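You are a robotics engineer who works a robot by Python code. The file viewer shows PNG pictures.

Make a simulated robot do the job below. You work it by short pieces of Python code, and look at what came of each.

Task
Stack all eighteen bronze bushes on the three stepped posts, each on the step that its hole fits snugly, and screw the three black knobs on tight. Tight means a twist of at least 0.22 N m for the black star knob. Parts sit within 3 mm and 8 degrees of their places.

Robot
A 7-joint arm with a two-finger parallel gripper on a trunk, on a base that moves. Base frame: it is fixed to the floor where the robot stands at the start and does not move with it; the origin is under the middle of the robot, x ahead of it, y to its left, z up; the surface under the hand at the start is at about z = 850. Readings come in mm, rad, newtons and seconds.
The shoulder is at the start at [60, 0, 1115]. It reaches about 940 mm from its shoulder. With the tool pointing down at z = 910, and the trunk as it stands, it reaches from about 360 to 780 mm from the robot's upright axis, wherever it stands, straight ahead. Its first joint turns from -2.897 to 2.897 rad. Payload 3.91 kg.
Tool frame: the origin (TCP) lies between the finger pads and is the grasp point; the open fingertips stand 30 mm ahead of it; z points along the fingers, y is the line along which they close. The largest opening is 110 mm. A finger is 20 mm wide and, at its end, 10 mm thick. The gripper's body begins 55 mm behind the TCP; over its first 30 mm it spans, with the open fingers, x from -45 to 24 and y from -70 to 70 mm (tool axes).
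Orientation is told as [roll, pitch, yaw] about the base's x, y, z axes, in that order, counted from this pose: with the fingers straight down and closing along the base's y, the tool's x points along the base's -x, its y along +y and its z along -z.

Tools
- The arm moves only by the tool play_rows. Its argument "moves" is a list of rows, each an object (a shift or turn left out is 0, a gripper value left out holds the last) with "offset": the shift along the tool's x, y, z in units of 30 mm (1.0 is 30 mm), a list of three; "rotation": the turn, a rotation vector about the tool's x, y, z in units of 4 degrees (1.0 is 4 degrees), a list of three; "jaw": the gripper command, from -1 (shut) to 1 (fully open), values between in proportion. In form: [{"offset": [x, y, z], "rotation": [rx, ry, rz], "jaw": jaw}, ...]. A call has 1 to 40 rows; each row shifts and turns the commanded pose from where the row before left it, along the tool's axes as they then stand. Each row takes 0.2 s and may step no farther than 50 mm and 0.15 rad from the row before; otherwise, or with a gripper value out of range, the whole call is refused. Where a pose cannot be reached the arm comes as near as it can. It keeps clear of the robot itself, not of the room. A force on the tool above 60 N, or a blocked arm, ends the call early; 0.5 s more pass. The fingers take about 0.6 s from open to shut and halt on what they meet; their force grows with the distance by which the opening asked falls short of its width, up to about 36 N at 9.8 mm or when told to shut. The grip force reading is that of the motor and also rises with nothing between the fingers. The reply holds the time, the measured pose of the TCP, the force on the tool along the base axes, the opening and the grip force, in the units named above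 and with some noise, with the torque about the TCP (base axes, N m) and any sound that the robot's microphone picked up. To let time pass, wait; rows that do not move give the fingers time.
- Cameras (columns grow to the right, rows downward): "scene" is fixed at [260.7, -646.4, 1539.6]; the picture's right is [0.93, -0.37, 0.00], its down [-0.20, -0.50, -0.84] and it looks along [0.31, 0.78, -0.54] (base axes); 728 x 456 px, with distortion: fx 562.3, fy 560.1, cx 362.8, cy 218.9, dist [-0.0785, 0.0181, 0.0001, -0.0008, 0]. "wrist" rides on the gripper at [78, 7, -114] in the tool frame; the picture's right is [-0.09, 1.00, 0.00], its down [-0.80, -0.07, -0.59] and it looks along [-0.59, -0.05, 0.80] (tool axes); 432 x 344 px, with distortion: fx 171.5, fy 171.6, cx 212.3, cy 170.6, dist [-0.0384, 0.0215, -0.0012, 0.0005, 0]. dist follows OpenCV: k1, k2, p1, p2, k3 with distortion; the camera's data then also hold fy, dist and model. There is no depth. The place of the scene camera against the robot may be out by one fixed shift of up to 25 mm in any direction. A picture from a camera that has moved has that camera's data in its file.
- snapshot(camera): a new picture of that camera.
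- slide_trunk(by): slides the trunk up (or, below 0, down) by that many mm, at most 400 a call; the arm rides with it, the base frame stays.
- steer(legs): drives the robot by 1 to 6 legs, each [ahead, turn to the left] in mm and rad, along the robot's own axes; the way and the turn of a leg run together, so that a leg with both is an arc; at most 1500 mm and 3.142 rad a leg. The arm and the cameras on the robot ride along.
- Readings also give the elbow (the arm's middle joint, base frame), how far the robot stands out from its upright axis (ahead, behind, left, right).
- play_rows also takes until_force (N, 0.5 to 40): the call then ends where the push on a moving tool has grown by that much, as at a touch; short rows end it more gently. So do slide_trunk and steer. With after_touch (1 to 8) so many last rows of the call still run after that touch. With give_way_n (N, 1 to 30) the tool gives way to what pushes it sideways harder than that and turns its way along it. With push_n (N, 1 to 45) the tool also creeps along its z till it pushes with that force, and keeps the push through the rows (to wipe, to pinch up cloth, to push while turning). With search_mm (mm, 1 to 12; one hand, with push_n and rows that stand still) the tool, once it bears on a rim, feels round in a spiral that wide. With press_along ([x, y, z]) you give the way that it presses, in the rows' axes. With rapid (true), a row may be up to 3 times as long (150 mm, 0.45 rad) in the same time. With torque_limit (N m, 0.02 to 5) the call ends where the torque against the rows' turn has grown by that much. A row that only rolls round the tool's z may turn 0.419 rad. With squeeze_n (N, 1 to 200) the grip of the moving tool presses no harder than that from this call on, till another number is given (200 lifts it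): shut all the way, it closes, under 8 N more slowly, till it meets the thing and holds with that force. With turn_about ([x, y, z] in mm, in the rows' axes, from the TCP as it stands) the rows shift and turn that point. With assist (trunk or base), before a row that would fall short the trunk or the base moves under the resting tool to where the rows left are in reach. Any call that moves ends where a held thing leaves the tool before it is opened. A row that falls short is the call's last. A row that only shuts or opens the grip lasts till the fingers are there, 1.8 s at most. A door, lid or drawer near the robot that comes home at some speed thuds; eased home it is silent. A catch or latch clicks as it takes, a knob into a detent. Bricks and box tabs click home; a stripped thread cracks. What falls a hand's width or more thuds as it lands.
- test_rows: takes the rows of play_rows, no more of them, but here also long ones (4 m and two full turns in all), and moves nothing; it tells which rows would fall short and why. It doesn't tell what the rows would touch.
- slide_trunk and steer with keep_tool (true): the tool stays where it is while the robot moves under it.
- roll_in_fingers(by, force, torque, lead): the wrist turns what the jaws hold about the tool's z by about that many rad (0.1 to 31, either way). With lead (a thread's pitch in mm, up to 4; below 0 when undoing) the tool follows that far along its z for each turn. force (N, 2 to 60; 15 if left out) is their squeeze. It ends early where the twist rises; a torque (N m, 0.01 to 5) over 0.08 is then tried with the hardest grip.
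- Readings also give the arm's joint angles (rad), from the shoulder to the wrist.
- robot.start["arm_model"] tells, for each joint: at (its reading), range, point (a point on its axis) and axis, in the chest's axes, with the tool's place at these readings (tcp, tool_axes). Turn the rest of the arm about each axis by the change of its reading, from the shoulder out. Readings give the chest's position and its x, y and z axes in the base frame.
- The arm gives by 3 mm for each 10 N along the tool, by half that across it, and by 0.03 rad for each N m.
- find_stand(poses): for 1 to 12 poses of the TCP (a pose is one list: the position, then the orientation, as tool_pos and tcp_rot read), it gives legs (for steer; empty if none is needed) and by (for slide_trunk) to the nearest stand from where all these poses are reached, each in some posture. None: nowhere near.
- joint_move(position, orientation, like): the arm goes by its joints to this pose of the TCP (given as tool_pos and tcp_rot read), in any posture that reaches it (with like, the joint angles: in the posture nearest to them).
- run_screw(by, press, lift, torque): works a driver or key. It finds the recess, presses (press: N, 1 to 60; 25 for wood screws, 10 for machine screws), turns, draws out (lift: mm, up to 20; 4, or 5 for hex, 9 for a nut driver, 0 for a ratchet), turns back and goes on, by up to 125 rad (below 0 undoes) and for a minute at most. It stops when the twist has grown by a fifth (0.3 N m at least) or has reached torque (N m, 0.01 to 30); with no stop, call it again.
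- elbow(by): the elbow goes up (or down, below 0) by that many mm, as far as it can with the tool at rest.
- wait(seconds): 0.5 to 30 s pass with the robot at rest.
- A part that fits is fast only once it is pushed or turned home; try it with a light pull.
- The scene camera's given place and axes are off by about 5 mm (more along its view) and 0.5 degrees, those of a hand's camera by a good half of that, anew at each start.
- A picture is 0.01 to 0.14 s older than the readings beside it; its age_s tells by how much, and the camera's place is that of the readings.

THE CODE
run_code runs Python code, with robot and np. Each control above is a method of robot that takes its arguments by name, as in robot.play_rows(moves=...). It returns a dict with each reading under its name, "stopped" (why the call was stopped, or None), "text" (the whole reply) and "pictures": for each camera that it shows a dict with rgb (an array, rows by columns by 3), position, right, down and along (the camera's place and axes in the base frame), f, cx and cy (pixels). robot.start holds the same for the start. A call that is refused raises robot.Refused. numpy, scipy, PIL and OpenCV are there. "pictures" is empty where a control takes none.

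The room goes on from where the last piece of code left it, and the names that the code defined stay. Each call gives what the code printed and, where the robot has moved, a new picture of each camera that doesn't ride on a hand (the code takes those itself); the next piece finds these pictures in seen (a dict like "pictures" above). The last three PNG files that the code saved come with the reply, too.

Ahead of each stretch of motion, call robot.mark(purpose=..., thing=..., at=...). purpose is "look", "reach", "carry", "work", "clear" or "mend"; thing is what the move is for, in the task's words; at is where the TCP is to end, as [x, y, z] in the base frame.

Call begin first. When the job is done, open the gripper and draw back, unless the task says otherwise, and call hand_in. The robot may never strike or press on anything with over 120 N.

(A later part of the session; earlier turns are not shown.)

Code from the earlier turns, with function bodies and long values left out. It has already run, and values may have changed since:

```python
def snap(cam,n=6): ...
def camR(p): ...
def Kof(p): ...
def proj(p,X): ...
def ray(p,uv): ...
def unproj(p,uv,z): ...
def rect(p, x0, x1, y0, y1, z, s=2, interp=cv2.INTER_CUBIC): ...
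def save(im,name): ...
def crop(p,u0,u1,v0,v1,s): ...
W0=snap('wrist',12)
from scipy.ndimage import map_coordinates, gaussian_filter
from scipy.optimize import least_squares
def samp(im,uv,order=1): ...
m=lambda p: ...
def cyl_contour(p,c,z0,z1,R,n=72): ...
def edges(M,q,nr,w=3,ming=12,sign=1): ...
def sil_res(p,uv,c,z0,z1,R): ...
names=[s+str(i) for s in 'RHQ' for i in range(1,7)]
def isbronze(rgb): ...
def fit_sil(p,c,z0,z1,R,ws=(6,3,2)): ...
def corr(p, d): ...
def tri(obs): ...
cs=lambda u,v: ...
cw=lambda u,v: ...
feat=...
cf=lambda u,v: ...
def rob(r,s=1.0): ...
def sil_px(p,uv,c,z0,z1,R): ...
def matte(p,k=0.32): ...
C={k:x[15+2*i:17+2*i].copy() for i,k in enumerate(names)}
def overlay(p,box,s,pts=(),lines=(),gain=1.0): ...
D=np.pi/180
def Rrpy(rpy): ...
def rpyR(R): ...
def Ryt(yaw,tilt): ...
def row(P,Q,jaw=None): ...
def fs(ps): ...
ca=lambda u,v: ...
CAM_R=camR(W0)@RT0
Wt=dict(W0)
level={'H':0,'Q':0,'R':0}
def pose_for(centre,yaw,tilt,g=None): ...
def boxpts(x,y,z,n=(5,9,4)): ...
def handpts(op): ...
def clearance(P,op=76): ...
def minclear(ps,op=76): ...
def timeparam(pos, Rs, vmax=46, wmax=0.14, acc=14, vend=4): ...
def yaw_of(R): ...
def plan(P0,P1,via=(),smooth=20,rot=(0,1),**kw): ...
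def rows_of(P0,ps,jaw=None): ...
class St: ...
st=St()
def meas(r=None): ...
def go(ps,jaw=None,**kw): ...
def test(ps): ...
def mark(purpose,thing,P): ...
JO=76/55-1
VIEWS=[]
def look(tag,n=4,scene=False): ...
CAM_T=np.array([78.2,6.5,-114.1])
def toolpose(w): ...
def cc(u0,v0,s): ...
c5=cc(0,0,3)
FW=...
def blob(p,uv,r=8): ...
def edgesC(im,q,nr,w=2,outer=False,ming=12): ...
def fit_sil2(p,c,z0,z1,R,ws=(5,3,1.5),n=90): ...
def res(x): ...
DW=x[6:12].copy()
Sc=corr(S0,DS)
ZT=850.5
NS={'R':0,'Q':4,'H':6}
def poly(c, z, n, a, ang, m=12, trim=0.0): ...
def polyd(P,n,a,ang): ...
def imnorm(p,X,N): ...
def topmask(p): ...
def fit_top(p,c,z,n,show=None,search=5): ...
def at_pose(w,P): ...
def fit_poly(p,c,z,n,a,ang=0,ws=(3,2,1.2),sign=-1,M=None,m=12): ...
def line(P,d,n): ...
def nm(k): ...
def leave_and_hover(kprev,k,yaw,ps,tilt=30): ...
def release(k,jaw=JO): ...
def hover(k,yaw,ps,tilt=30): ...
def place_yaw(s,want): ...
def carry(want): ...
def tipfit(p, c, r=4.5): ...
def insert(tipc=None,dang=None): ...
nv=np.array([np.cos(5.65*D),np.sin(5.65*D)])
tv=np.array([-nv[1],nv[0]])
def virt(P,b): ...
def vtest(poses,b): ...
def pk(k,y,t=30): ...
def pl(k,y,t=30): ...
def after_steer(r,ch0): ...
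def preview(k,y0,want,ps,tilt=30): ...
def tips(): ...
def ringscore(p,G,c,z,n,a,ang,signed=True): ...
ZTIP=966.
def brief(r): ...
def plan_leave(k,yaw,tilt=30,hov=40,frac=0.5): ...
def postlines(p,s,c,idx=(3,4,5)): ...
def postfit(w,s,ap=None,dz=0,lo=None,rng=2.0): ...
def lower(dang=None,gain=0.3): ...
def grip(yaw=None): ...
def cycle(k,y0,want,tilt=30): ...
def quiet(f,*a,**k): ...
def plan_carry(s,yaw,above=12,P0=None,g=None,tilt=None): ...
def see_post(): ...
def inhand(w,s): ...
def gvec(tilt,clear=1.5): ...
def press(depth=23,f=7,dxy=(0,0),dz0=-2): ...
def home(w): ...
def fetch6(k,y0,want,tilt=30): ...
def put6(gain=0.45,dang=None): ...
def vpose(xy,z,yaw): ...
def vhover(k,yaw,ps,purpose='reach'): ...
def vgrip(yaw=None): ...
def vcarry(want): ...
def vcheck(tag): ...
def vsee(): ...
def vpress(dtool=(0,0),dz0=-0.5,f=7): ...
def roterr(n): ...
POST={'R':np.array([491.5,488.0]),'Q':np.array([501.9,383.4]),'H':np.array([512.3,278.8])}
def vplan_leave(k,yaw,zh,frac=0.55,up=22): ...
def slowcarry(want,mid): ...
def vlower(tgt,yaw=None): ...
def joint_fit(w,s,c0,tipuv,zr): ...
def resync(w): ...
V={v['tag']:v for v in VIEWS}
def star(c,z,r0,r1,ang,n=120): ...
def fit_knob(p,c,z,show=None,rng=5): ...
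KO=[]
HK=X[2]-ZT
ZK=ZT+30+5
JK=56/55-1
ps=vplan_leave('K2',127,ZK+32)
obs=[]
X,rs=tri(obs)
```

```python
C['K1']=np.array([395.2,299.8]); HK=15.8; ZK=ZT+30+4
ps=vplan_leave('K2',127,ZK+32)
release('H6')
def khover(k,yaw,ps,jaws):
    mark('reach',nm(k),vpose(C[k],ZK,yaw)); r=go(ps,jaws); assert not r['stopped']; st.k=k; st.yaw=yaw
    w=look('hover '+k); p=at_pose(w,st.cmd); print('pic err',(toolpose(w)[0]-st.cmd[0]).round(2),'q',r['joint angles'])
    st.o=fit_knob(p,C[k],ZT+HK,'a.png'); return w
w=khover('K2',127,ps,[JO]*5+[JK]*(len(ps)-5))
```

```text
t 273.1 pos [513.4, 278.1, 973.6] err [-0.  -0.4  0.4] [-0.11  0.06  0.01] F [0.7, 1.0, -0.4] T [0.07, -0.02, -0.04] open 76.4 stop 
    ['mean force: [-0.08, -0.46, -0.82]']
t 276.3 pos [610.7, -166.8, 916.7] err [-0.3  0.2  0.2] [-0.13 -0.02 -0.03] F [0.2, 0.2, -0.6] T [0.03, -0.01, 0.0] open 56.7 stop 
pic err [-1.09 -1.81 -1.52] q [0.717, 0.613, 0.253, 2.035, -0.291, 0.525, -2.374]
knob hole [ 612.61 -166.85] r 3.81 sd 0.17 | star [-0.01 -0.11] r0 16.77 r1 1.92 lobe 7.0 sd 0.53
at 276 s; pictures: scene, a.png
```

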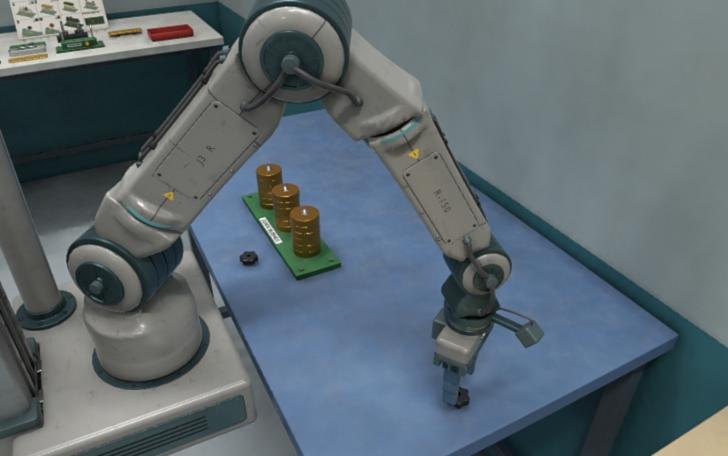

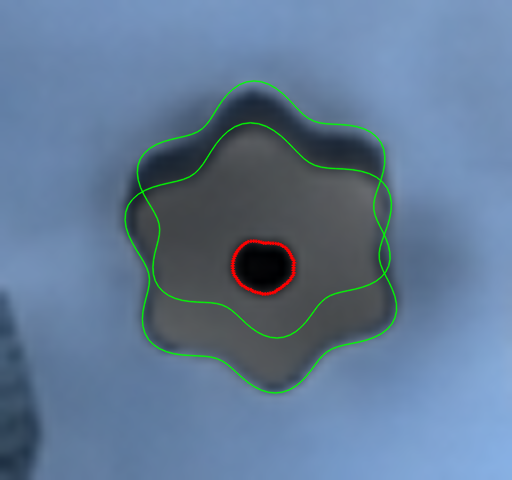

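```python
dl=np.array([v['meas'][1].T@(toolpose(v)[0]-v['meas'][0]) for v in VIEWS]); DL=dl.mean(0); print(DL,dl.std(0))
def bestpose(w):
    TP=toolpose(w); return ((TP[0]-TP[1]@DL+w['meas'][0])/2,TP[1])
gone={}; 
for i,v in enumerate(VIEWS):
    if v['tag'].startswith('grip '): gone.setdefault(v['tag'][5:],i)
C0=dict(C); C0['R6']=np.array([774.2,418.3])
OB=[]
for i,w in enumerate(VIEWS):
    P=bestpose(w); p=at_pose(w,P)
    for k in names+['K1','K2','K3']:
        if k in gone and i>=gone[k]: continue
        z=866.2 if k[0]=='K' else 865.5; X=np.r_[C0[k],z]
        if (X-p['position'])@p['along']<60 or np.linalg.norm(X-p['position'])>380: continue
        uv=proj(p,X)
        if not(45<uv[0]<385 and 35<uv[1]<160): continue
        try:
            if k[0]=='K':
                o=quiet(fit_knob,p,X,z,rng=3); good=3<o['a']<4.3 and np.linalg.norm(o['co']-o['c'])<2 and 15.5<o['r0']<17.5; c=o['c']
            else:
                o=quiet(fit_top,p,X,z,NS[k[0]],search=3); good=len(o['eo'])>=116 and abs(o['R']-28.3)<0.35 and np.linalg.norm(o['c']-o['ch'])<0.4; c=(o['c']+o['ch'])/2
        except Exception: continue
        if good and np.linalg.norm(c-C0[k])<6: OB.append((i,P,k,proj(p,[*c,z])))
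    if w['tag'].startswith('above ') and abs(rpyR(P[1])[1])>0.3:
        for s in 'HQR':
            try: t=tipfit(p,POST[s])
            except Exception: continue
            if 2.4<t['a']<3.4 and t['sd']<0.22 and np.linalg.norm(t['c']-POST[s])<4: OB.append((i,P,'t'+s,proj(p,[*t['c'],ZTIP])))
    if w['tag'] in('seat R6','search Q6','seat H6'):
        s=w['tag'][-2]; t=tipfit(p,POST[s]); OB.append((i,P,'t'+s,proj(p,[*t['c'],ZTIP])))
P0_=bestpose({**W0,'meas':meas(robot.start)}); p=at_pose(W0,P0_)
for k in['R1','H5','R3','Q3','Q5','Q6']:
    o=quiet(fit_top,p,np.r_[C0[k],865.5],865.5,NS[k[0]],search=1.5); OB.append((-1,P0_,k,proj(p,[*o['c'],865.5])))
OB.append((-1,P0_,'K1',feat['K1'][1])); w=VIEWS[0]; p=at_pose(w,bestpose(w)); OB.append((0,bestpose(w),'K2',proj(p,[*quiet(fit_knob,p,C['K2'],866.2)['c'],866.2])))
keys=sorted({o[2] for o in OB}); vs=sorted({o[0] for o in OB}); print(len(OB),len(keys),len(vs))
def resB(x):
    r=[]; dv=x[9+2*len(keys):].reshape(-1,3)
    for i,P,k,uv in OB:
        q=dict(Wt); q['position']=P[0]+dv[vs.index(i)]+P[1]@CAM_T; q['right'],q['down'],q['along']=CAM_R@P[1].T; j=keys.index(k)
        r.append(rob((proj(corr(q,x[:6]),[x[9+2*j],x[10+2*j],x[6+(k[0]=='K')+2*(k[0]=='t')]])-uv)/0.25,1.5))
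    return np.concatenate(r+[dv.ravel()/0.45,(x[:3]-DW[:3])/3,(x[3:6]-DW[3:])/0.01])
x0=np.r_[DW,865.5,866.2,966,np.ravel([POST[k[1]] if k[0]=='t' else C0[k] for k in keys]),np.zeros(3*len(vs))]
sol=least_squares(resB,x0,x_scale='jac',max_nfev=6); xb=sol.x
print(DW,'\n',xb[:9],xb[3:6]*1000,'\n',np.sqrt(np.diag(np.linalg.inv(sol.jac.T@sol.jac)))[:9],sol.fun.std()); print({k:xb[9+2*j:11+2*j].round(1) for j,k in enumerate(keys) if k[0] in 'tK'})
wt1=corr(Wt,DW); wt2=corr(Wt,xb[:6])
for z in(17,30): print(z,proj(wt1,[0,0,z]),proj(wt2,[0,0,z]))
print(np.mean([uv-proj(wt2,[a*9.53,b+np.sign(b)*0.7,30]) for (a,b),uv in FW],0))
```

```text
[0.37  0.743 1.269] [0.843 1.075 0.828]
116 24 64
[3.663 1.564 2.394 0.001 0.007 0.002] 
 [  4.319   0.93    2.58   -0.001   0.005   0.001 863.795 866.375 964.508] [-1.111  5.373  1.326] 
 [0.264 0.29  0.387 0.001 0.001 0.001 0.414 0.381 0.388] 0.6255964590317658
{'K1': array([395.5, 300.3]), 'K2': array([ 612.2, -167.6]), 'K3': array([880.1, 640.2]), 'tH': array([512.4, 278.8]), 'tQ': array([502.2, 383.4]), 'tR': array([491.9, 488. ])}
17 [207.244 151.833] [206.846 152.222]
30 [207.488 144.785] [207.142 145.116]
[ 0.219 -0.342]
at 276 s; pictures: none, as the robot has not moved
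```

```python
DW_old=DW.copy(); DW=(DW+xb[:6])/2
w=VIEWS[-1]; o=fit_knob(at_pose(w,st.cmd),C['K2'],866.3)
def kgrip(c,yaw):
    Pg=vpose(c,ZK,yaw); ps=plan(st.cmd,Pg,via=[Pg[0]+[0,0,18]],smooth=8,vmax=20,acc=7,vend=3,rot=(0,0.7))
    r=go(ps+[Pg],[JK]*len(ps)+[-1]); assert not r['stopped']; st.yaw=yaw
    w=look('grip '+st.k); ez=bestpose(w)[0][2]-ZK; st.ztop=ZK+0.7*ez-866.3
    o=kin(w,'a.png'); st.g=o['g']; return w
def kin(w,show=None):
    P=(np.zeros(3),Ryt(0,0)); o=fit_knob(at_pose(w,P),np.zeros(2),-st.ztop,show); o['g']=P[1].T@np.r_[o['c'],-st.ztop]; print('in hand',o['g'].round(2)); return o
w=kgrip((o['c']+[612.3,-167.3])/2,127)
```

```text
knob hole [ 612.56 -167.04] r 3.80 sd 0.17 | star [-0.02 -0.08] r0 16.73 r1 1.92 lobe 7.0 sd 0.51
t 278.4 pos [611.5, -167.5, 886.1] err [-0.9 -0.3  1.6] [-0.13 -0.02 -0.03] F [0.3, -0.4, -0.6] T [0.01, 0.02, 0.02] open 34.4 stop 
knob hole [ 0.46 -0.05] r 4.02 sd 0.09 | star [-0.82 -0.  ] r0 16.93 r1 1.83 lobe 59.6 sd 0.52
in hand [-0.46 -0.05 19.07]
at 278 s; pictures: scene, a.png
```

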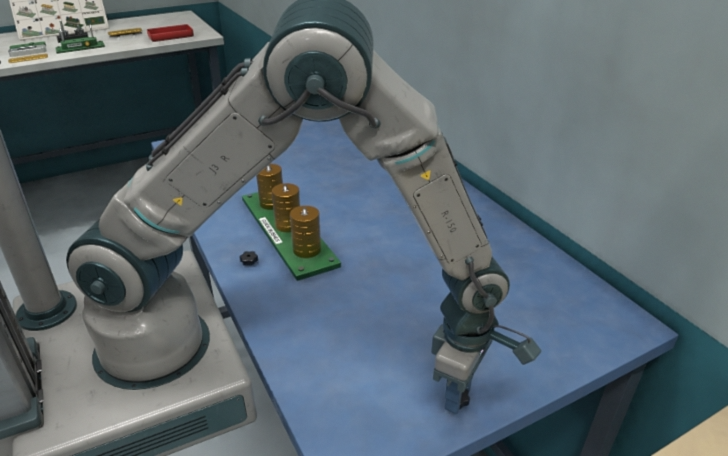

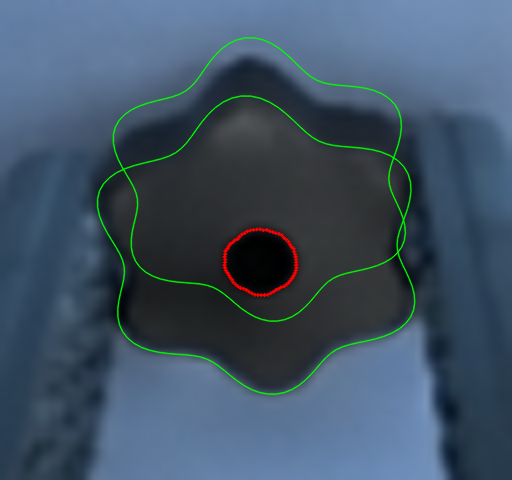

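```python
def fit_outer(p,c,z):
    c=np.array(c[:2],float); R=28.3; im=p['rgb']
    for w_ in(3,1.5):
        q,nr=imnorm(p,*poly(c,z,0,R,0,25)); e,ok,g=edgesC(im,q,nr,w_,ming=8); i_=samp(im,e-2.2*nr)
        ok&=isbronze(i_)&(i_[:,0]>45)&isbronze(samp(im,e-4*nr)); e=e[ok]; P=unproj(p,e,z)[:,:2]
        s=least_squares(lambda x:np.r_[polyd(P-x[:2],0,x[2],0)],[*c,R],loss='cauchy',f_scale=0.25); c=s.x[:2]; R=s.x[2]
    return dict(c=c,R=R,e=e,sd=s.fun.std())
ECC={}
for s,tag in[('R','seat R6'),('Q','search Q6'),('H','seat H6')]:
    w=V[tag]; p=at_pose(w,bestpose(w)); o=fit_outer(p,POST[s],954.3); t=tipfit(p,POST[s]); tc=unproj(p,proj(p,[*t['c'],ZTIP]),965.2)[0,:2]; ECC[s]=tc-o['c']; print(s,o['c'],o['R'],ECC[s])
def kcarry(s,yaw,mid=None):
    P0=st.cmd; R=Ryt(yaw,0); st.kb=bestpose(VIEWS[-1])[0][2]-850.
    Pa=(np.r_[POST[s]-(R@st.g)[:2],965+st.kb+8],R); d=Pa[0][:2]-P0[0][:2]; L=np.linalg.norm(d); u=d/L; zs=Pa[0][2]+22
    P1=(P0[0]+[0,0,3],P0[1]); dmin=min(np.linalg.norm(P0[0][:2]-c) for c in POST.values())
    ps=[P1]+plan(P1,Pa,via=[P0[0]+[0,0,40],np.r_[P0[0][:2]+u*max(8,(dmin-150)*0.8),zs],np.r_[Pa[0][:2]-u*15,zs]],smooth=16,rot=(0.2,0.95),vmax=36,acc=9,vend=3)
    cl=minclear(ps,35); tx=test(ps); print(len(ps),cl,tx); assert min(cl[a] for a in 'HQR')>10 and tx=='every row is in reach'
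    mark('carry','black knob',(Pa[0]-[0,0,10],R)); r=go(ps); assert not r['stopped']; st.s=s; st.yaw=yaw
    return ksee('above')
def ksee(tag):
    s=st.s; w=look(tag+' '+st.k,5,scene=True); ok=kin(w); bp=bestpose(w); P=(np.r_[st.cmd[0][:2],(bp[0][2]+st.cmd[0][2])/2],st.cmd[1]); p=at_pose(w,P)
    o=fit_outer(p,POST[s],954.3); kc=(P[0]+P[1]@ok['g'])[:2]; st.off=o['c']+ECC[s]-kc
    print('pose err',(bp[0]-st.cmd[0]).round(2),'bush',o['c'].round(2),'R %.2f n %d sd %.2f'%(o['R'],len(o['e']),o['sd']),'stud - knob',st.off.round(2))
    save(np.hstack([overlay(p,(168,248,100,180),9,pts=[o['e']],gain=1.3),np.clip(crop(w['scene'],245,335,150,270,6)*1.3,0,255)]),'b.png'); return w
w=kcarry('H',135)
```

```text
R [491.431 488.051] 28.76923417611347 [-0.055 -0.139]
Q [502.845 383.164] 28.853760218633372 [-0.018  0.114]
H [512.962 278.532] 28.874667172389884 [0.251 0.276]
19 {'R': 153.8, 'Q': 59.4, 'H': 18.5, 'table': 7.0} every row is in reach
t 282.7 pos [514.9, 278.3, 1007.4] err [ 1.3 -0.  -1.3] [-0.12  0.04 -0.07] F [1.1, -0.4, 0.2] T [-0.02, 0.01, 0.03] open 34.4 stop 
knob hole [0.4  0.01] r 3.99 sd 0.08 | star [-0.82 -0.07] r0 16.97 r1 1.81 lobe 59.6 sd 0.40
in hand [-0.4   0.01 19.07]
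pose err [ 0.77 -0.45 -0.44] bush [512.81 278.92] R 28.90 n 72 sd 0.75 stud - knob [-0.3   0.58]
at 283 s; pictures: scene, b.png
```

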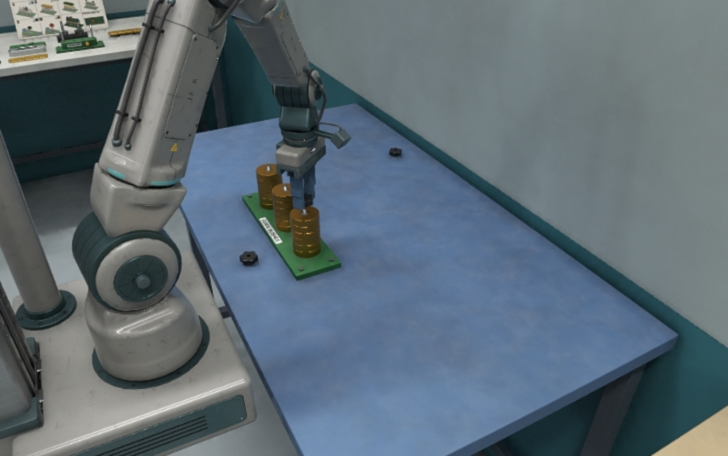

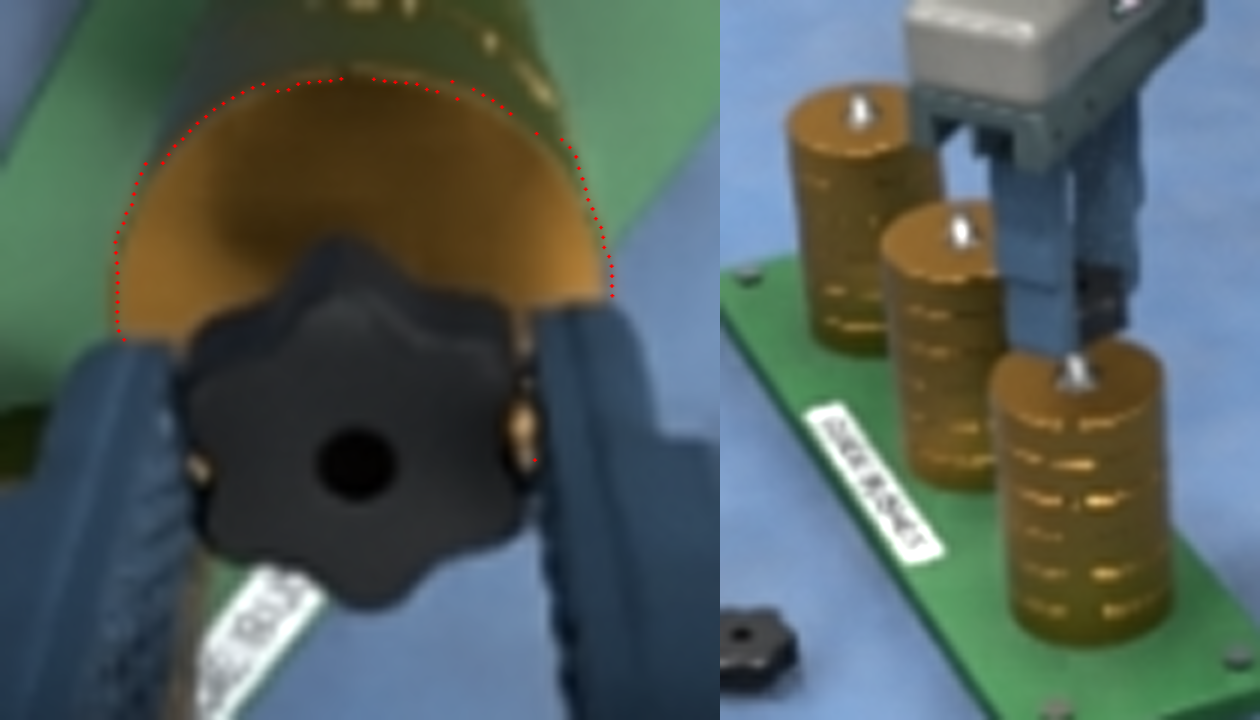

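```python
def kdown(dxy,depth=14):
    Pb=(st.cmd[0]+[*dxy,-3],st.cmd[1]); ps=[Pb]+line(Pb,[0,0,3-depth],5)
    r=go(ps,until_force=4)
    if r['stopped']: st.cmd=(np.r_[Pb[0][:2],meas()[0][2]],Pb[1])
    w=ksee('touch'); z=bestpose(w)[0][2]
    if r['stopped']: st.cmd=(np.r_[Pb[0][:2],z],Pb[1])
    print('knob bottom z %.1f'%(z-st.kb)); print([l for l in r['text'].split('\n') if 'allow' in l])
kdown((0,0.4))
```

```text
t 284.7 pos [511.6, 279.6, 995.4] err [-2.   0.9  0.7] [-0.12  0.04  0.05] F [-2.1, 0.7, -0.6] T [0.02, 0.02, 0.01] open 34.4 stop stopped in row 6: the force on the tool changed by as much as was aske
knob hole [0.39 0.04] r 3.97 sd 0.09 | star [-0.76 -0.03] r0 16.95 r1 1.82 lobe 59.9 sd 0.40
in hand [-0.39  0.04 19.07]
pose err [-1.16  0.73  0.1 ] bush [512.7  279.69] R 29.32 n 61 sd 0.52 stud - knob [-0.38  0.98]
knob bottom z 959.8
["joints allow a turn about the tool's z of: [5.585, -2.443]"]
at 285 s; pictures: scene, b.png
```

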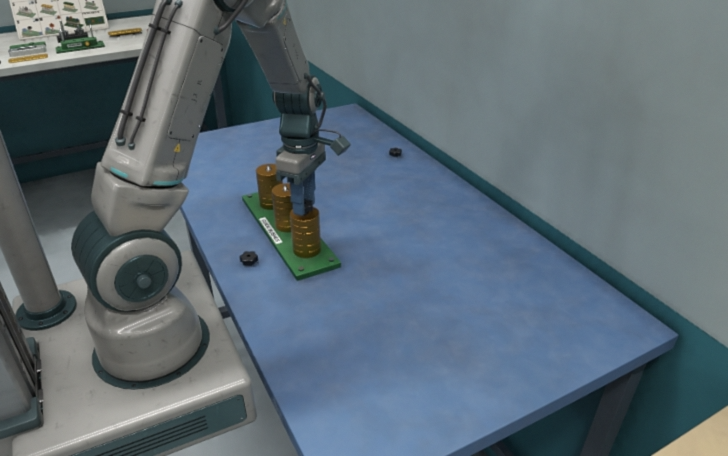

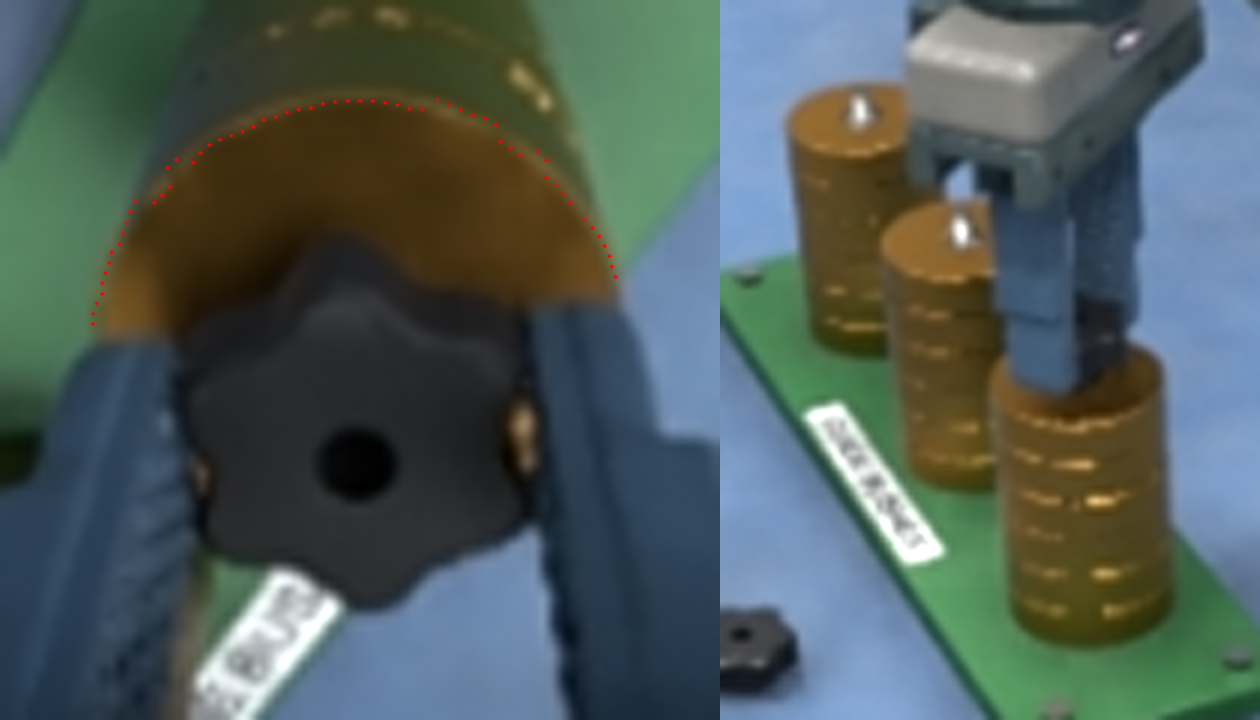

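```python
P=(st.cmd[0]+[-0.8,0.5,-0.7],st.cmd[1]); mark('work','black knob',(P[0]-[0,0,4],P[1])); r=go([P])
r=robot.roll_in_fingers(by=31,lead=1.25,torque=0.35); st.r=r; print(r['text'])
w=look('rolled K2',4,scene=True); print(bestpose(w)[0],rpyR(bestpose(w)[1])/D)
save(np.hstack([overlay(w,(168,248,108,188),9,gain=1.3),np.clip(crop(w['scene'],245,335,150,270,6)*1.3,0,255)]),'b.png')
```

```text
t 285.1 pos [511.6, 279.6, 995.4] err [-1.2  0.4  0.6] [-0.12  0.04  0.05] F [0.6, 0.5, 4.1] T [-0.02, -0.01, 0.0] open 34.4 stop 
time: 343.9
tool_pos: [512.8, 279.0, 989.0]
tcp_rot: [-0.006, -0.002, -0.599]
contact_force: [-0.5, 0.2, 0.1]
mean force: [-0.29, -0.13, -0.16]
ft_torque: [-0.01, -0.03, 0.01]
opening: 53.2
gripper_force: 0.1
joint angles: [-0.84, 0.391, -0.271, 2.131, 0.162, 0.644, 1.155]
elbow: [314.4, 152.5, 1449.5]
trunk travel left (down, up): [-561.0, 49.0]
robot x, y, heading: [140.8, 7.4, 0.097]
stands out: [457.0, 253.0, 316.0, 258.0]
chest position: [138.8, 7.2, 1114.9]
chest axes: [[0.9952, 0.0982, 0.0], [-0.0982, 0.9952, -0.0002], [0.0, 0.0002, 1.0]]
fingers rolled: 25.953
strokes: 10
stopped: the twist at the wrist rose to the torque asked for
[513.099 278.88  989.698] [ -0.349  -0.204 -34.382]
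at 344 s; pictures: scene, b.png
```

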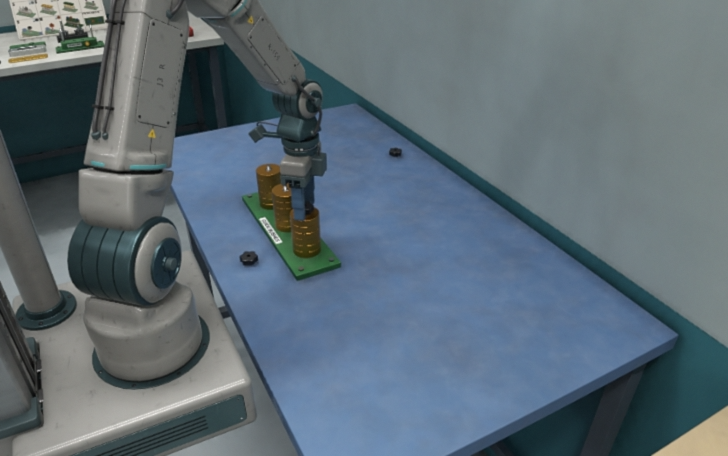

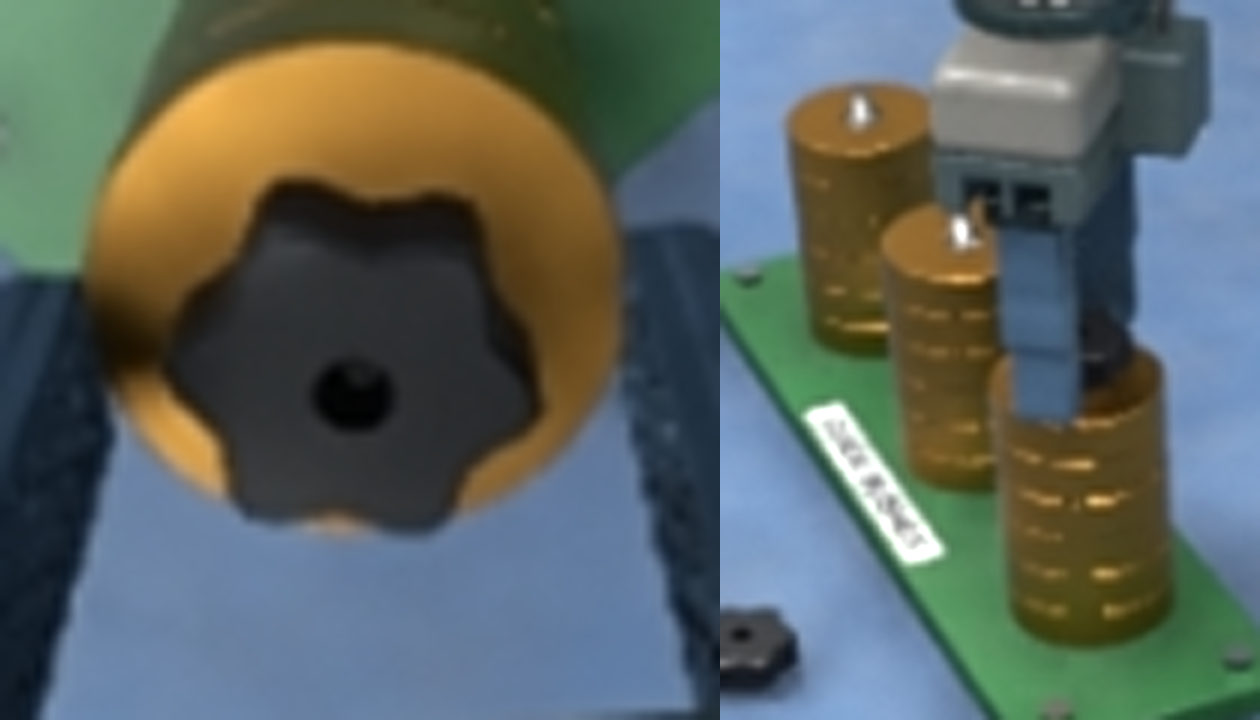

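```python
level['H']=7; ZTIP=966.
st.cmd=bestpose(w); o=kin(w)
POST['H']=np.array([512.7,279.1]); POST['Q']=np.array([502.3,383.5]); POST['R']=np.array([491.9,488.0])
ps=vplan_leave('K1',41.2,ZK+32,frac=0.8,up=30); print(len(ps),minclear(ps[3:],56),clearance(vpose(C['K1'],ZK,41.2),56),test(ps+[vpose(C['K1'],ZK,41.2)]))
for P in ps: print(P[0].round(),round(yaw_of(P[1])),clearance(P,56))
```

```text
knob hole [ 0.65 -0.32] r 4.02 sd 0.11 | star [-0.65  0.1 ] r0 17.00 r1 1.79 lobe 18.1 sd 0.46
in hand [-0.65 -0.32 19.07]
13 {'R': 123.6, 'Q': 60.2, 'H': 9.0, 'table': 36.0} {'R': 122.6, 'Q': 62.1, 'H': 6.2, 'table': 4.0} every row is in reach
[ 513.  279. 1000.] -34 {'R': 144.6, 'Q': 47.1, 'H': 0.0, 'table': 119.6}
[ 509.  280. 1022.] -33 {'R': 150.6, 'Q': 57.4, 'H': 17.7, 'table': 141.2}
[ 491.  283. 1029.] -26 {'R': 146.3, 'Q': 58.4, 'H': 25.3, 'table': 148.6}
[ 467.  287. 1030.] -19 {'R': 143.1, 'Q': 60.2, 'H': 28.6, 'table': 149.0}
[ 446.  291. 1030.] -11 {'R': 144.1, 'Q': 63.0, 'H': 43.0, 'table': 149.0}
[ 428.  294. 1029.] -3 {'R': 144.3, 'Q': 70.6, 'H': 54.5, 'table': 148.0}
[ 415.  296. 1022.] 5 {'R': 145.0, 'Q': 76.6, 'H': 59.7, 'table': 141.0}
[ 409.  297. 1006.] 13 {'R': 142.6, 'Q': 78.2, 'H': 58.1, 'table': 125.5}
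[406. 298. 987.] 21 {'R': 134.5, 'Q': 82.1, 'H': 52.3, 'table': 106.0}
[403. 298. 965.] 29 {'R': 126.6, 'Q': 86.9, 'H': 48.0, 'table': 84.4}
[399. 299. 944.] 35 {'R': 123.6, 'Q': 75.6, 'H': 26.4, 'table': 63.1}
[397. 300. 926.] 39 {'R': 123.9, 'Q': 68.2, 'H': 11.3, 'table': 45.8}
[395. 300. 916.] 41 {'R': 124.9, 'Q': 65.3, 'H': 9.0, 'table': 36.0}
at 344 s; pictures: scene
```

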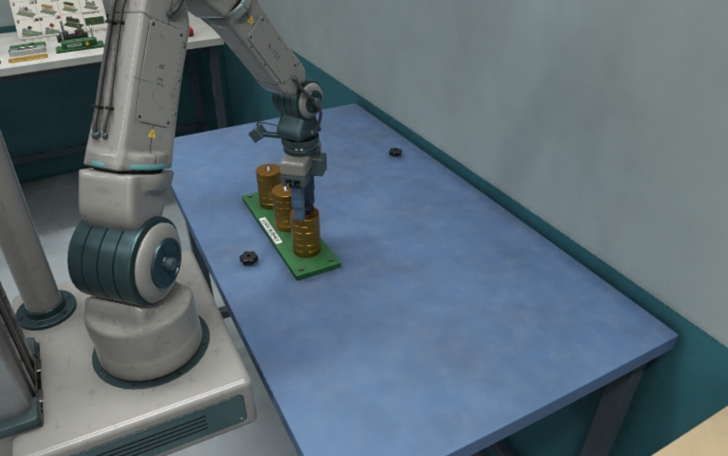

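```python
ps=vplan_leave('K1',-18.8,ZK+32,frac=0.85,up=30); cl=minclear(ps[3:],56); cg=clearance(vpose(C['K1'],ZK,-18.8),56); tx=test(ps+[vpose(C['K1'],ZK,-18.8)]); print(len(ps),cl,cg,tx)
assert min(cl[a] for a in 'HQR')>18 and min(cg[a] for a in 'HQR')>18 and tx=='every row is in reach'
w=khover('K1',-18.8,ps,JK)
```

```text
8 {'R': 112.5, 'Q': 31.3, 'H': 43.3, 'table': 36.0} {'R': 110.2, 'Q': 24.1, 'H': 42.3, 'table': 4.0} every row is in reach
t 345.9 pos [394.6, 298.3, 916.3] err [-0.6 -1.5 -0.2] [ 0.13 -0.16  0.24] F [0.9, 0.0, 0.6] T [0.01, 0.0, -0.02] open 56.1 stop 
pic err [ 0.2  -2.01 -1.76] q [-0.969, 0.456, -0.106, 2.37, 0.147, 0.319, 1.157]
knob hole [396.41 301.33] r 3.79 sd 0.12 | star [-0.47  0.3 ] r0 17.04 r1 1.75 lobe 41.3 sd 0.51
at 346 s; pictures: scene, a.png
```

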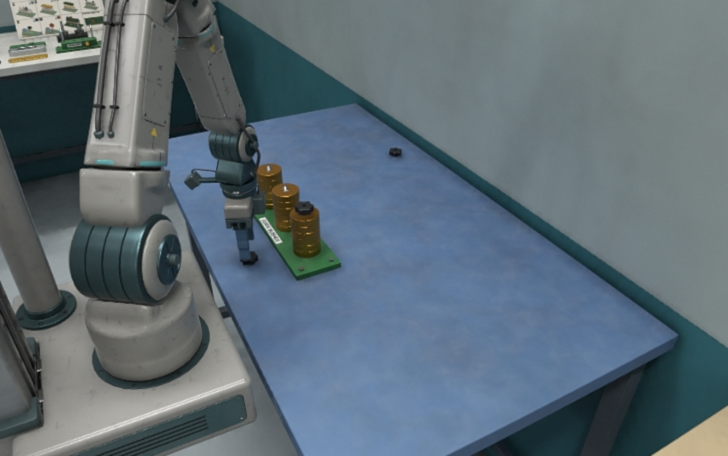

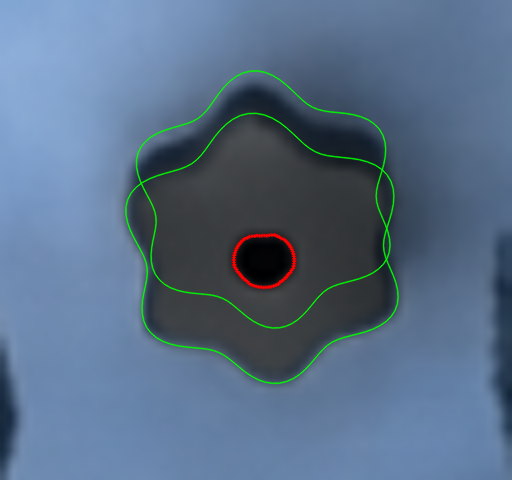

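```python
def kcarry(s,yaw,r0=0.2):
    P0=st.cmd; R=Ryt(yaw,0); st.kb=bestpose(VIEWS[-1])[0][2]-850.
    Pa=(np.r_[POST[s]-(R@st.g)[:2],965+st.kb+7],R); d=Pa[0][:2]-P0[0][:2]; L=np.linalg.norm(d); u=d/L; zs=Pa[0][2]+22
    P1=(P0[0]+[0,0,3],P0[1]); dmin=min(np.linalg.norm(P0[0][:2]-c) for c in POST.values())
    ps=[P1]+plan(P1,Pa,via=[P0[0]+[0,0,40],np.r_[P0[0][:2]+u*max(2,(dmin-150)*0.8),zs],np.r_[Pa[0][:2]-u*15,zs]],smooth=16,rot=(r0,0.97),vmax=36,acc=9,vend=3)
    cl=minclear(ps,35); tx=test(ps); print(len(ps),cl,tx); assert min(cl[a] for a in 'HQR')>10 and tx=='every row is in reach'
    mark('carry','black knob',(Pa[0]-[0,0,12],R)); r=go(ps); assert not r['stopped']; st.s=s; st.yaw=yaw
    return ksee('above')
w=kgrip(st.o['c']+[-0.1,-0.1],-18.8); assert 33<st.r['opening']<36 and abs(st.g[0])<1.3
w=kcarry('Q',60,0.38)
```

```text
t 347.9 pos [395.2, 301.8, 883.9] err [-1.1  0.6 -0.6] [ 0.13 -0.16  0.12] F [0.0, 0.6, 0.3] T [-0.01, 0.0, 0.01] open 34.1 stop 
knob hole [ 0.84 -0.12] r 4.02 sd 0.06 | star [-0.69  0.33] r0 16.88 r1 1.82 lobe 59.1 sd 0.58
in hand [-0.84 -0.12 18.24]
18 {'R': 60.1, 'Q': 17.1, 'H': 40.1, 'table': 7.0} every row is in reach
t 351.9 pos [501.5, 382.5, 1005.9] err [-0.3 -0.3 -0.7] [-0.04  0.16  0.05] F [-0.2, -0.3, 0.1] T [0.0, -0.01, -0.02] open 34.1 stop 
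knob hole [ 0.84 -0.12] r 4.02 sd 0.05 | star [-0.75  0.33] r0 16.88 r1 1.80 lobe 59.7 sd 0.41
in hand [-0.84 -0.12 18.24]
pose err [ 0.28 -0.26 -0.24] bush [503.37 383.69] R 28.54 n 70 sd 0.34 stud - knob [1.05 0.3 ]
at 352 s; pictures: scene, a.png, b.png
```

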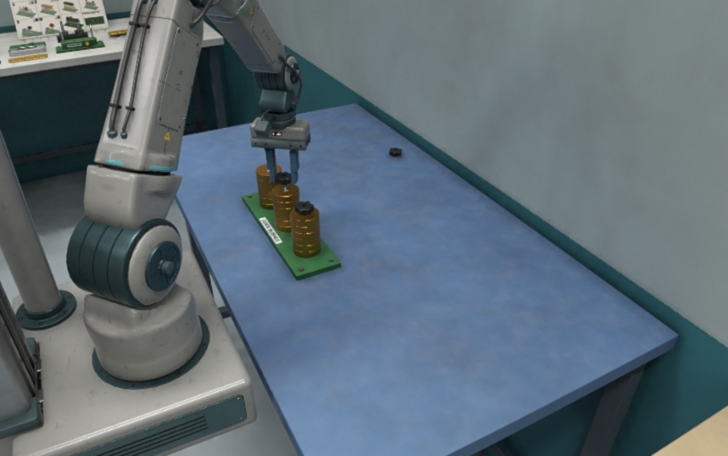

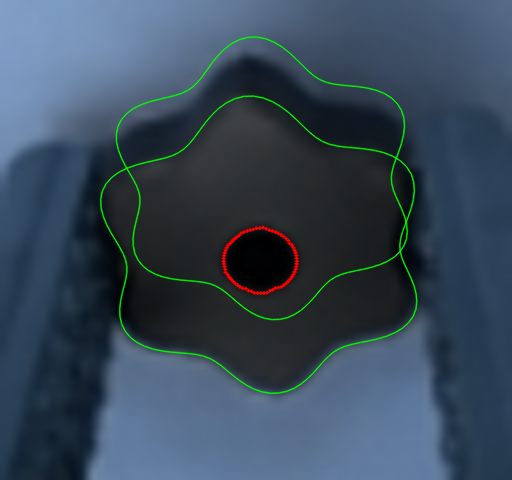

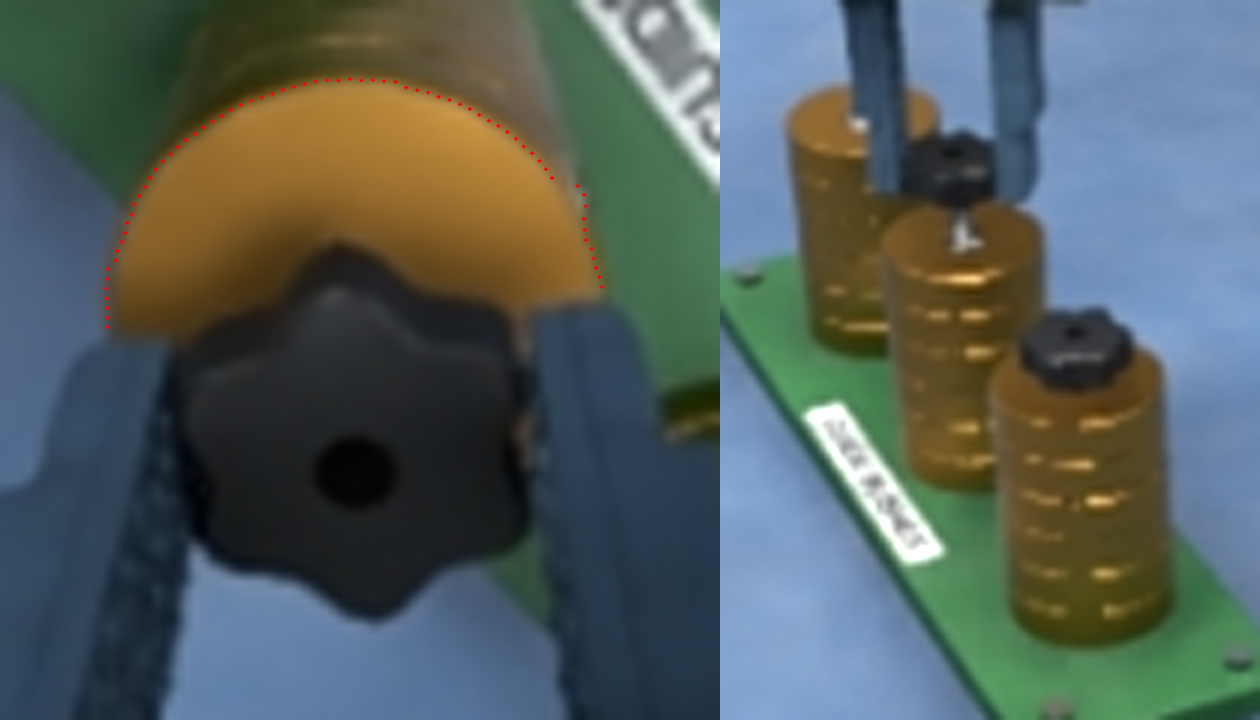

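```python
kdown(0.75*st.off,15)
```

```text
t 353.7 pos [501.8, 383.7, 994.0] err [-0.8  0.6  2.4] [-0.02  0.08  0.05] F [0.5, -0.5, 0.8] T [-0.02, -0.05, -0.02] open 34.1 stop stopped in row 6: the force on the tool changed by as much as was aske
knob hole [ 0.83 -0.09] r 4.01 sd 0.06 | star [-0.72  0.37] r0 16.87 r1 1.79 lobe 59.6 sd 0.39
in hand [-0.83 -0.09 18.24]
pose err [-0.65  0.54 -0.18] bush [503.01 382.96] R 28.66 n 61 sd 0.19 stud - knob [-0.08 -0.66]
knob bottom z 959.3
["joints allow a turn about the tool's z of: [4.014, -3.665]"]
at 354 s; pictures: scene, b.png
```

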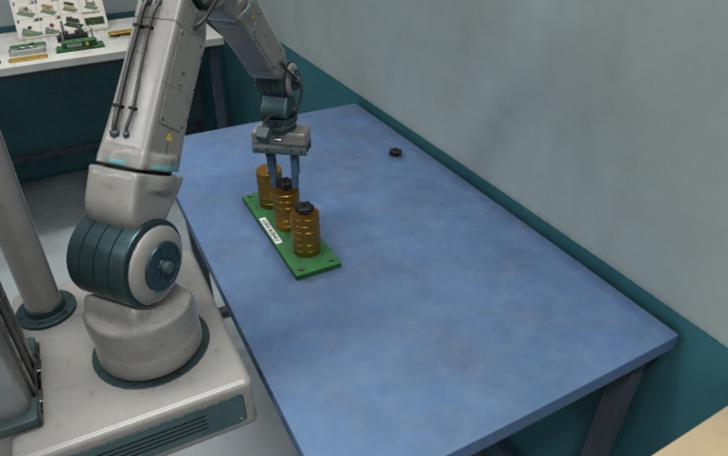

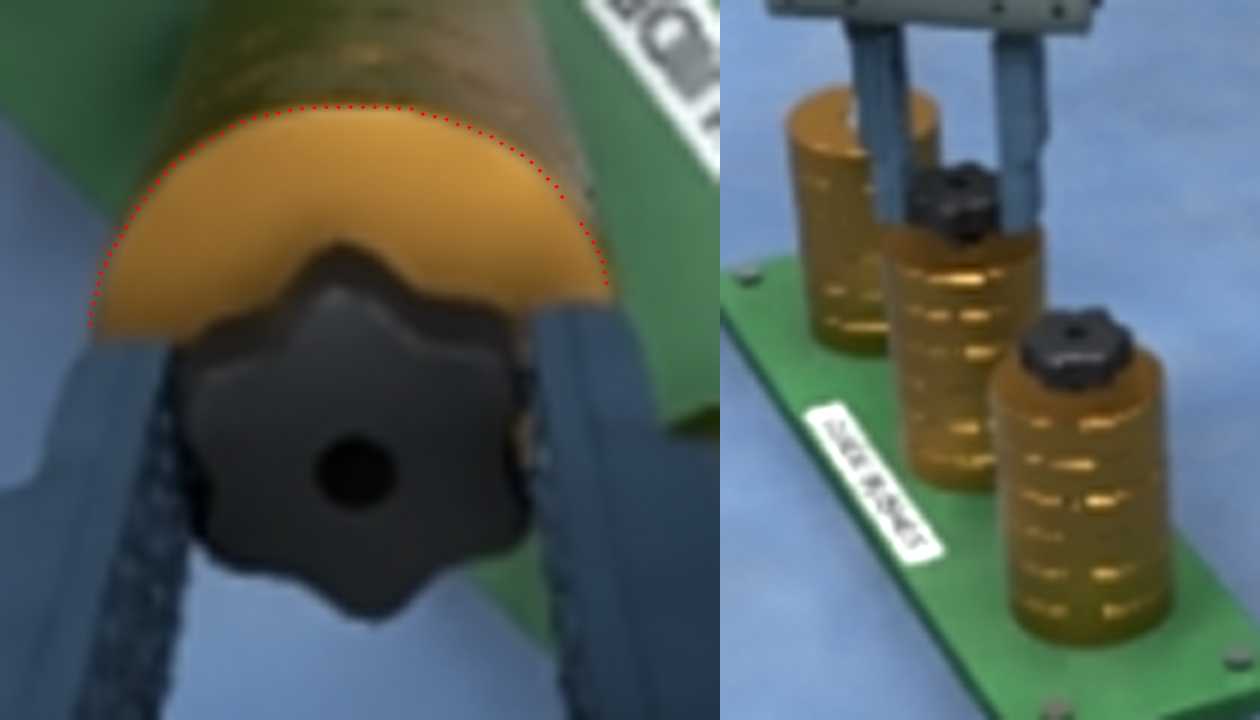

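```python
def kroll():
    mark('work','black knob',(st.cmd[0]-[0,0,5],st.cmd[1]))
    r=robot.roll_in_fingers(by=31,lead=1.25,torque=0.35); st.r=r; print(r['text'])
    w=look('rolled '+st.k,4,scene=True); st.cmd=bestpose(w); print(st.cmd[0],rpyR(st.cmd[1])/D); kin(w)
    save(np.hstack([overlay(w,(168,248,108,188),9,gain=1.3),np.clip(crop(w['scene'],245,335,150,270,6)*1.3,0,255)]),'b.png'); return w
w=kroll()
```

```text
time: 412.5
tool_pos: [501.2, 383.6, 987.5]
tcp_rot: [-0.011, 0.005, -1.797]
contact_force: [0.2, -0.1, -0.1]
mean force: [0.22, -0.47, 0.21]
ft_torque: [-0.02, -0.02, -0.01]
opening: 52.9
gripper_force: 0.1
joint angles: [-1.18, 0.564, -0.506, 1.906, 0.396, 0.773, 2.346]
elbow: [282.3, 226.2, 1419.9]
trunk travel left (down, up): [-561.0, 49.0]
robot x, y, heading: [140.8, 7.4, 0.097]
stands out: [459.0, 253.0, 437.0, 258.0]
chest position: [138.8, 7.2, 1114.9]
chest axes: [[0.9952, 0.0982, 0.0], [-0.0982, 0.9952, -0.0002], [0.0, 0.0002, 1.0]]
fingers rolled: 25.272
strokes: 10
stopped: the twist at the wrist rose to the torque asked for
[501.323 383.75  987.343] [  -0.569    0.337 -103.061]
knob hole [ 1.9  -0.01] r 3.90 sd 0.29 | star [0.11 0.23] r0 16.72 r1 2.10 lobe 16.5 sd 0.58
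in hand [-1.9  -0.01 18.24]
at 413 s; pictures: scene, b.png
```

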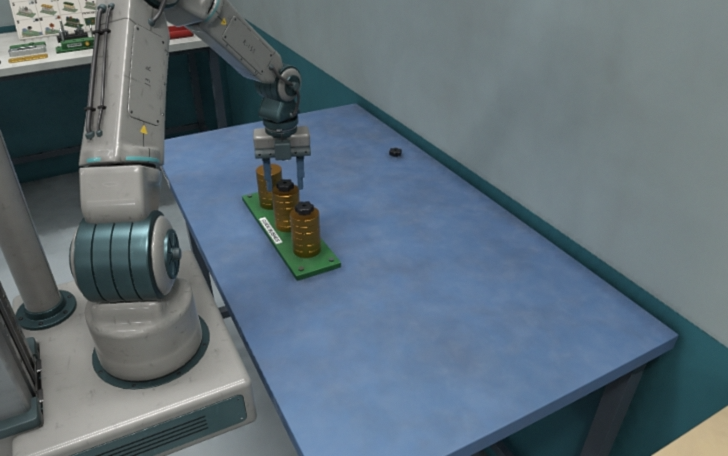

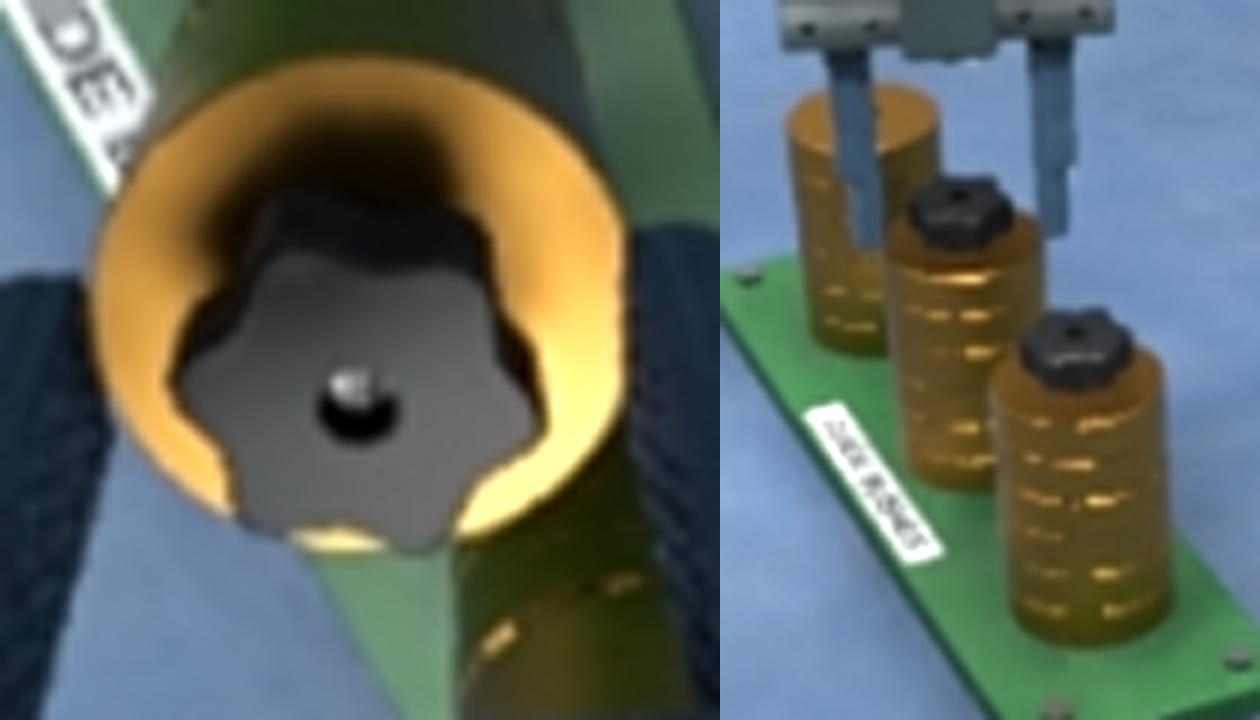

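```python
level['Q']=7
V={v['tag']:v for v in VIEWS}
def bp_(t): return at_pose(V[t],bestpose(V[t]))
c35=cc(0,0,3.5)
X,rs=tri([(bp_('above H6'),c35(1181,542)),(bp_('after slip2'),c5(1156,573))]); print(X,X[:2]@nv,X[:2]@tv,rs)
print('edge',unproj(bp_('above H6'),[c35(985,620),c35(1230,330),c35(1505,15)],850)[:,:2]@nv,unproj(bp_('above Q6'),[c35(992,638),c35(1335,152)],850)[:,:2]@nv)
ims=[]
for t in['above H6','after slip2','rolled K2','hover K1']:
    p=bp_(t); B=lambda n,t_,z:np.r_[nv*n+tv*t_,z]
    L=[]
    for z in(X[2],954):
        pts=np.array([B(X[:2]@nv,t_,z) for t_ in np.linspace(-175,161,30)]); c=(pts-p['position'])@camR(p).T; pts=pts[(c[:,2]>0)&(np.hypot(c[:,0],c[:,1])<1.7*c[:,2])]
        if len(pts)>1: L.append(proj(p,pts))
    ims.append(overlay(p,(0,432,0,300),1.7,lines=L,gain=1.3))
save(np.vstack([np.hstack(ims[:2]),np.hstack(ims[2:])]),'a.png')
print(C['K3']@nv,C['K3']@tv,np.array([140.8,7.4])@nv,np.array([140.8,7.4])@tv)
```

```text
[284.802 237.95  871.762] 306.84495446960227 208.7548863783028 [array([0.14, 0.3 ]), array([-0.03, -0.26])]
edge [350.235 349.059 350.302] [349.713 349.918]
938.8867032232271 546.7213719168293 140.84451451676392 -6.497902010424522
at 413 s; pictures: a.png
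```

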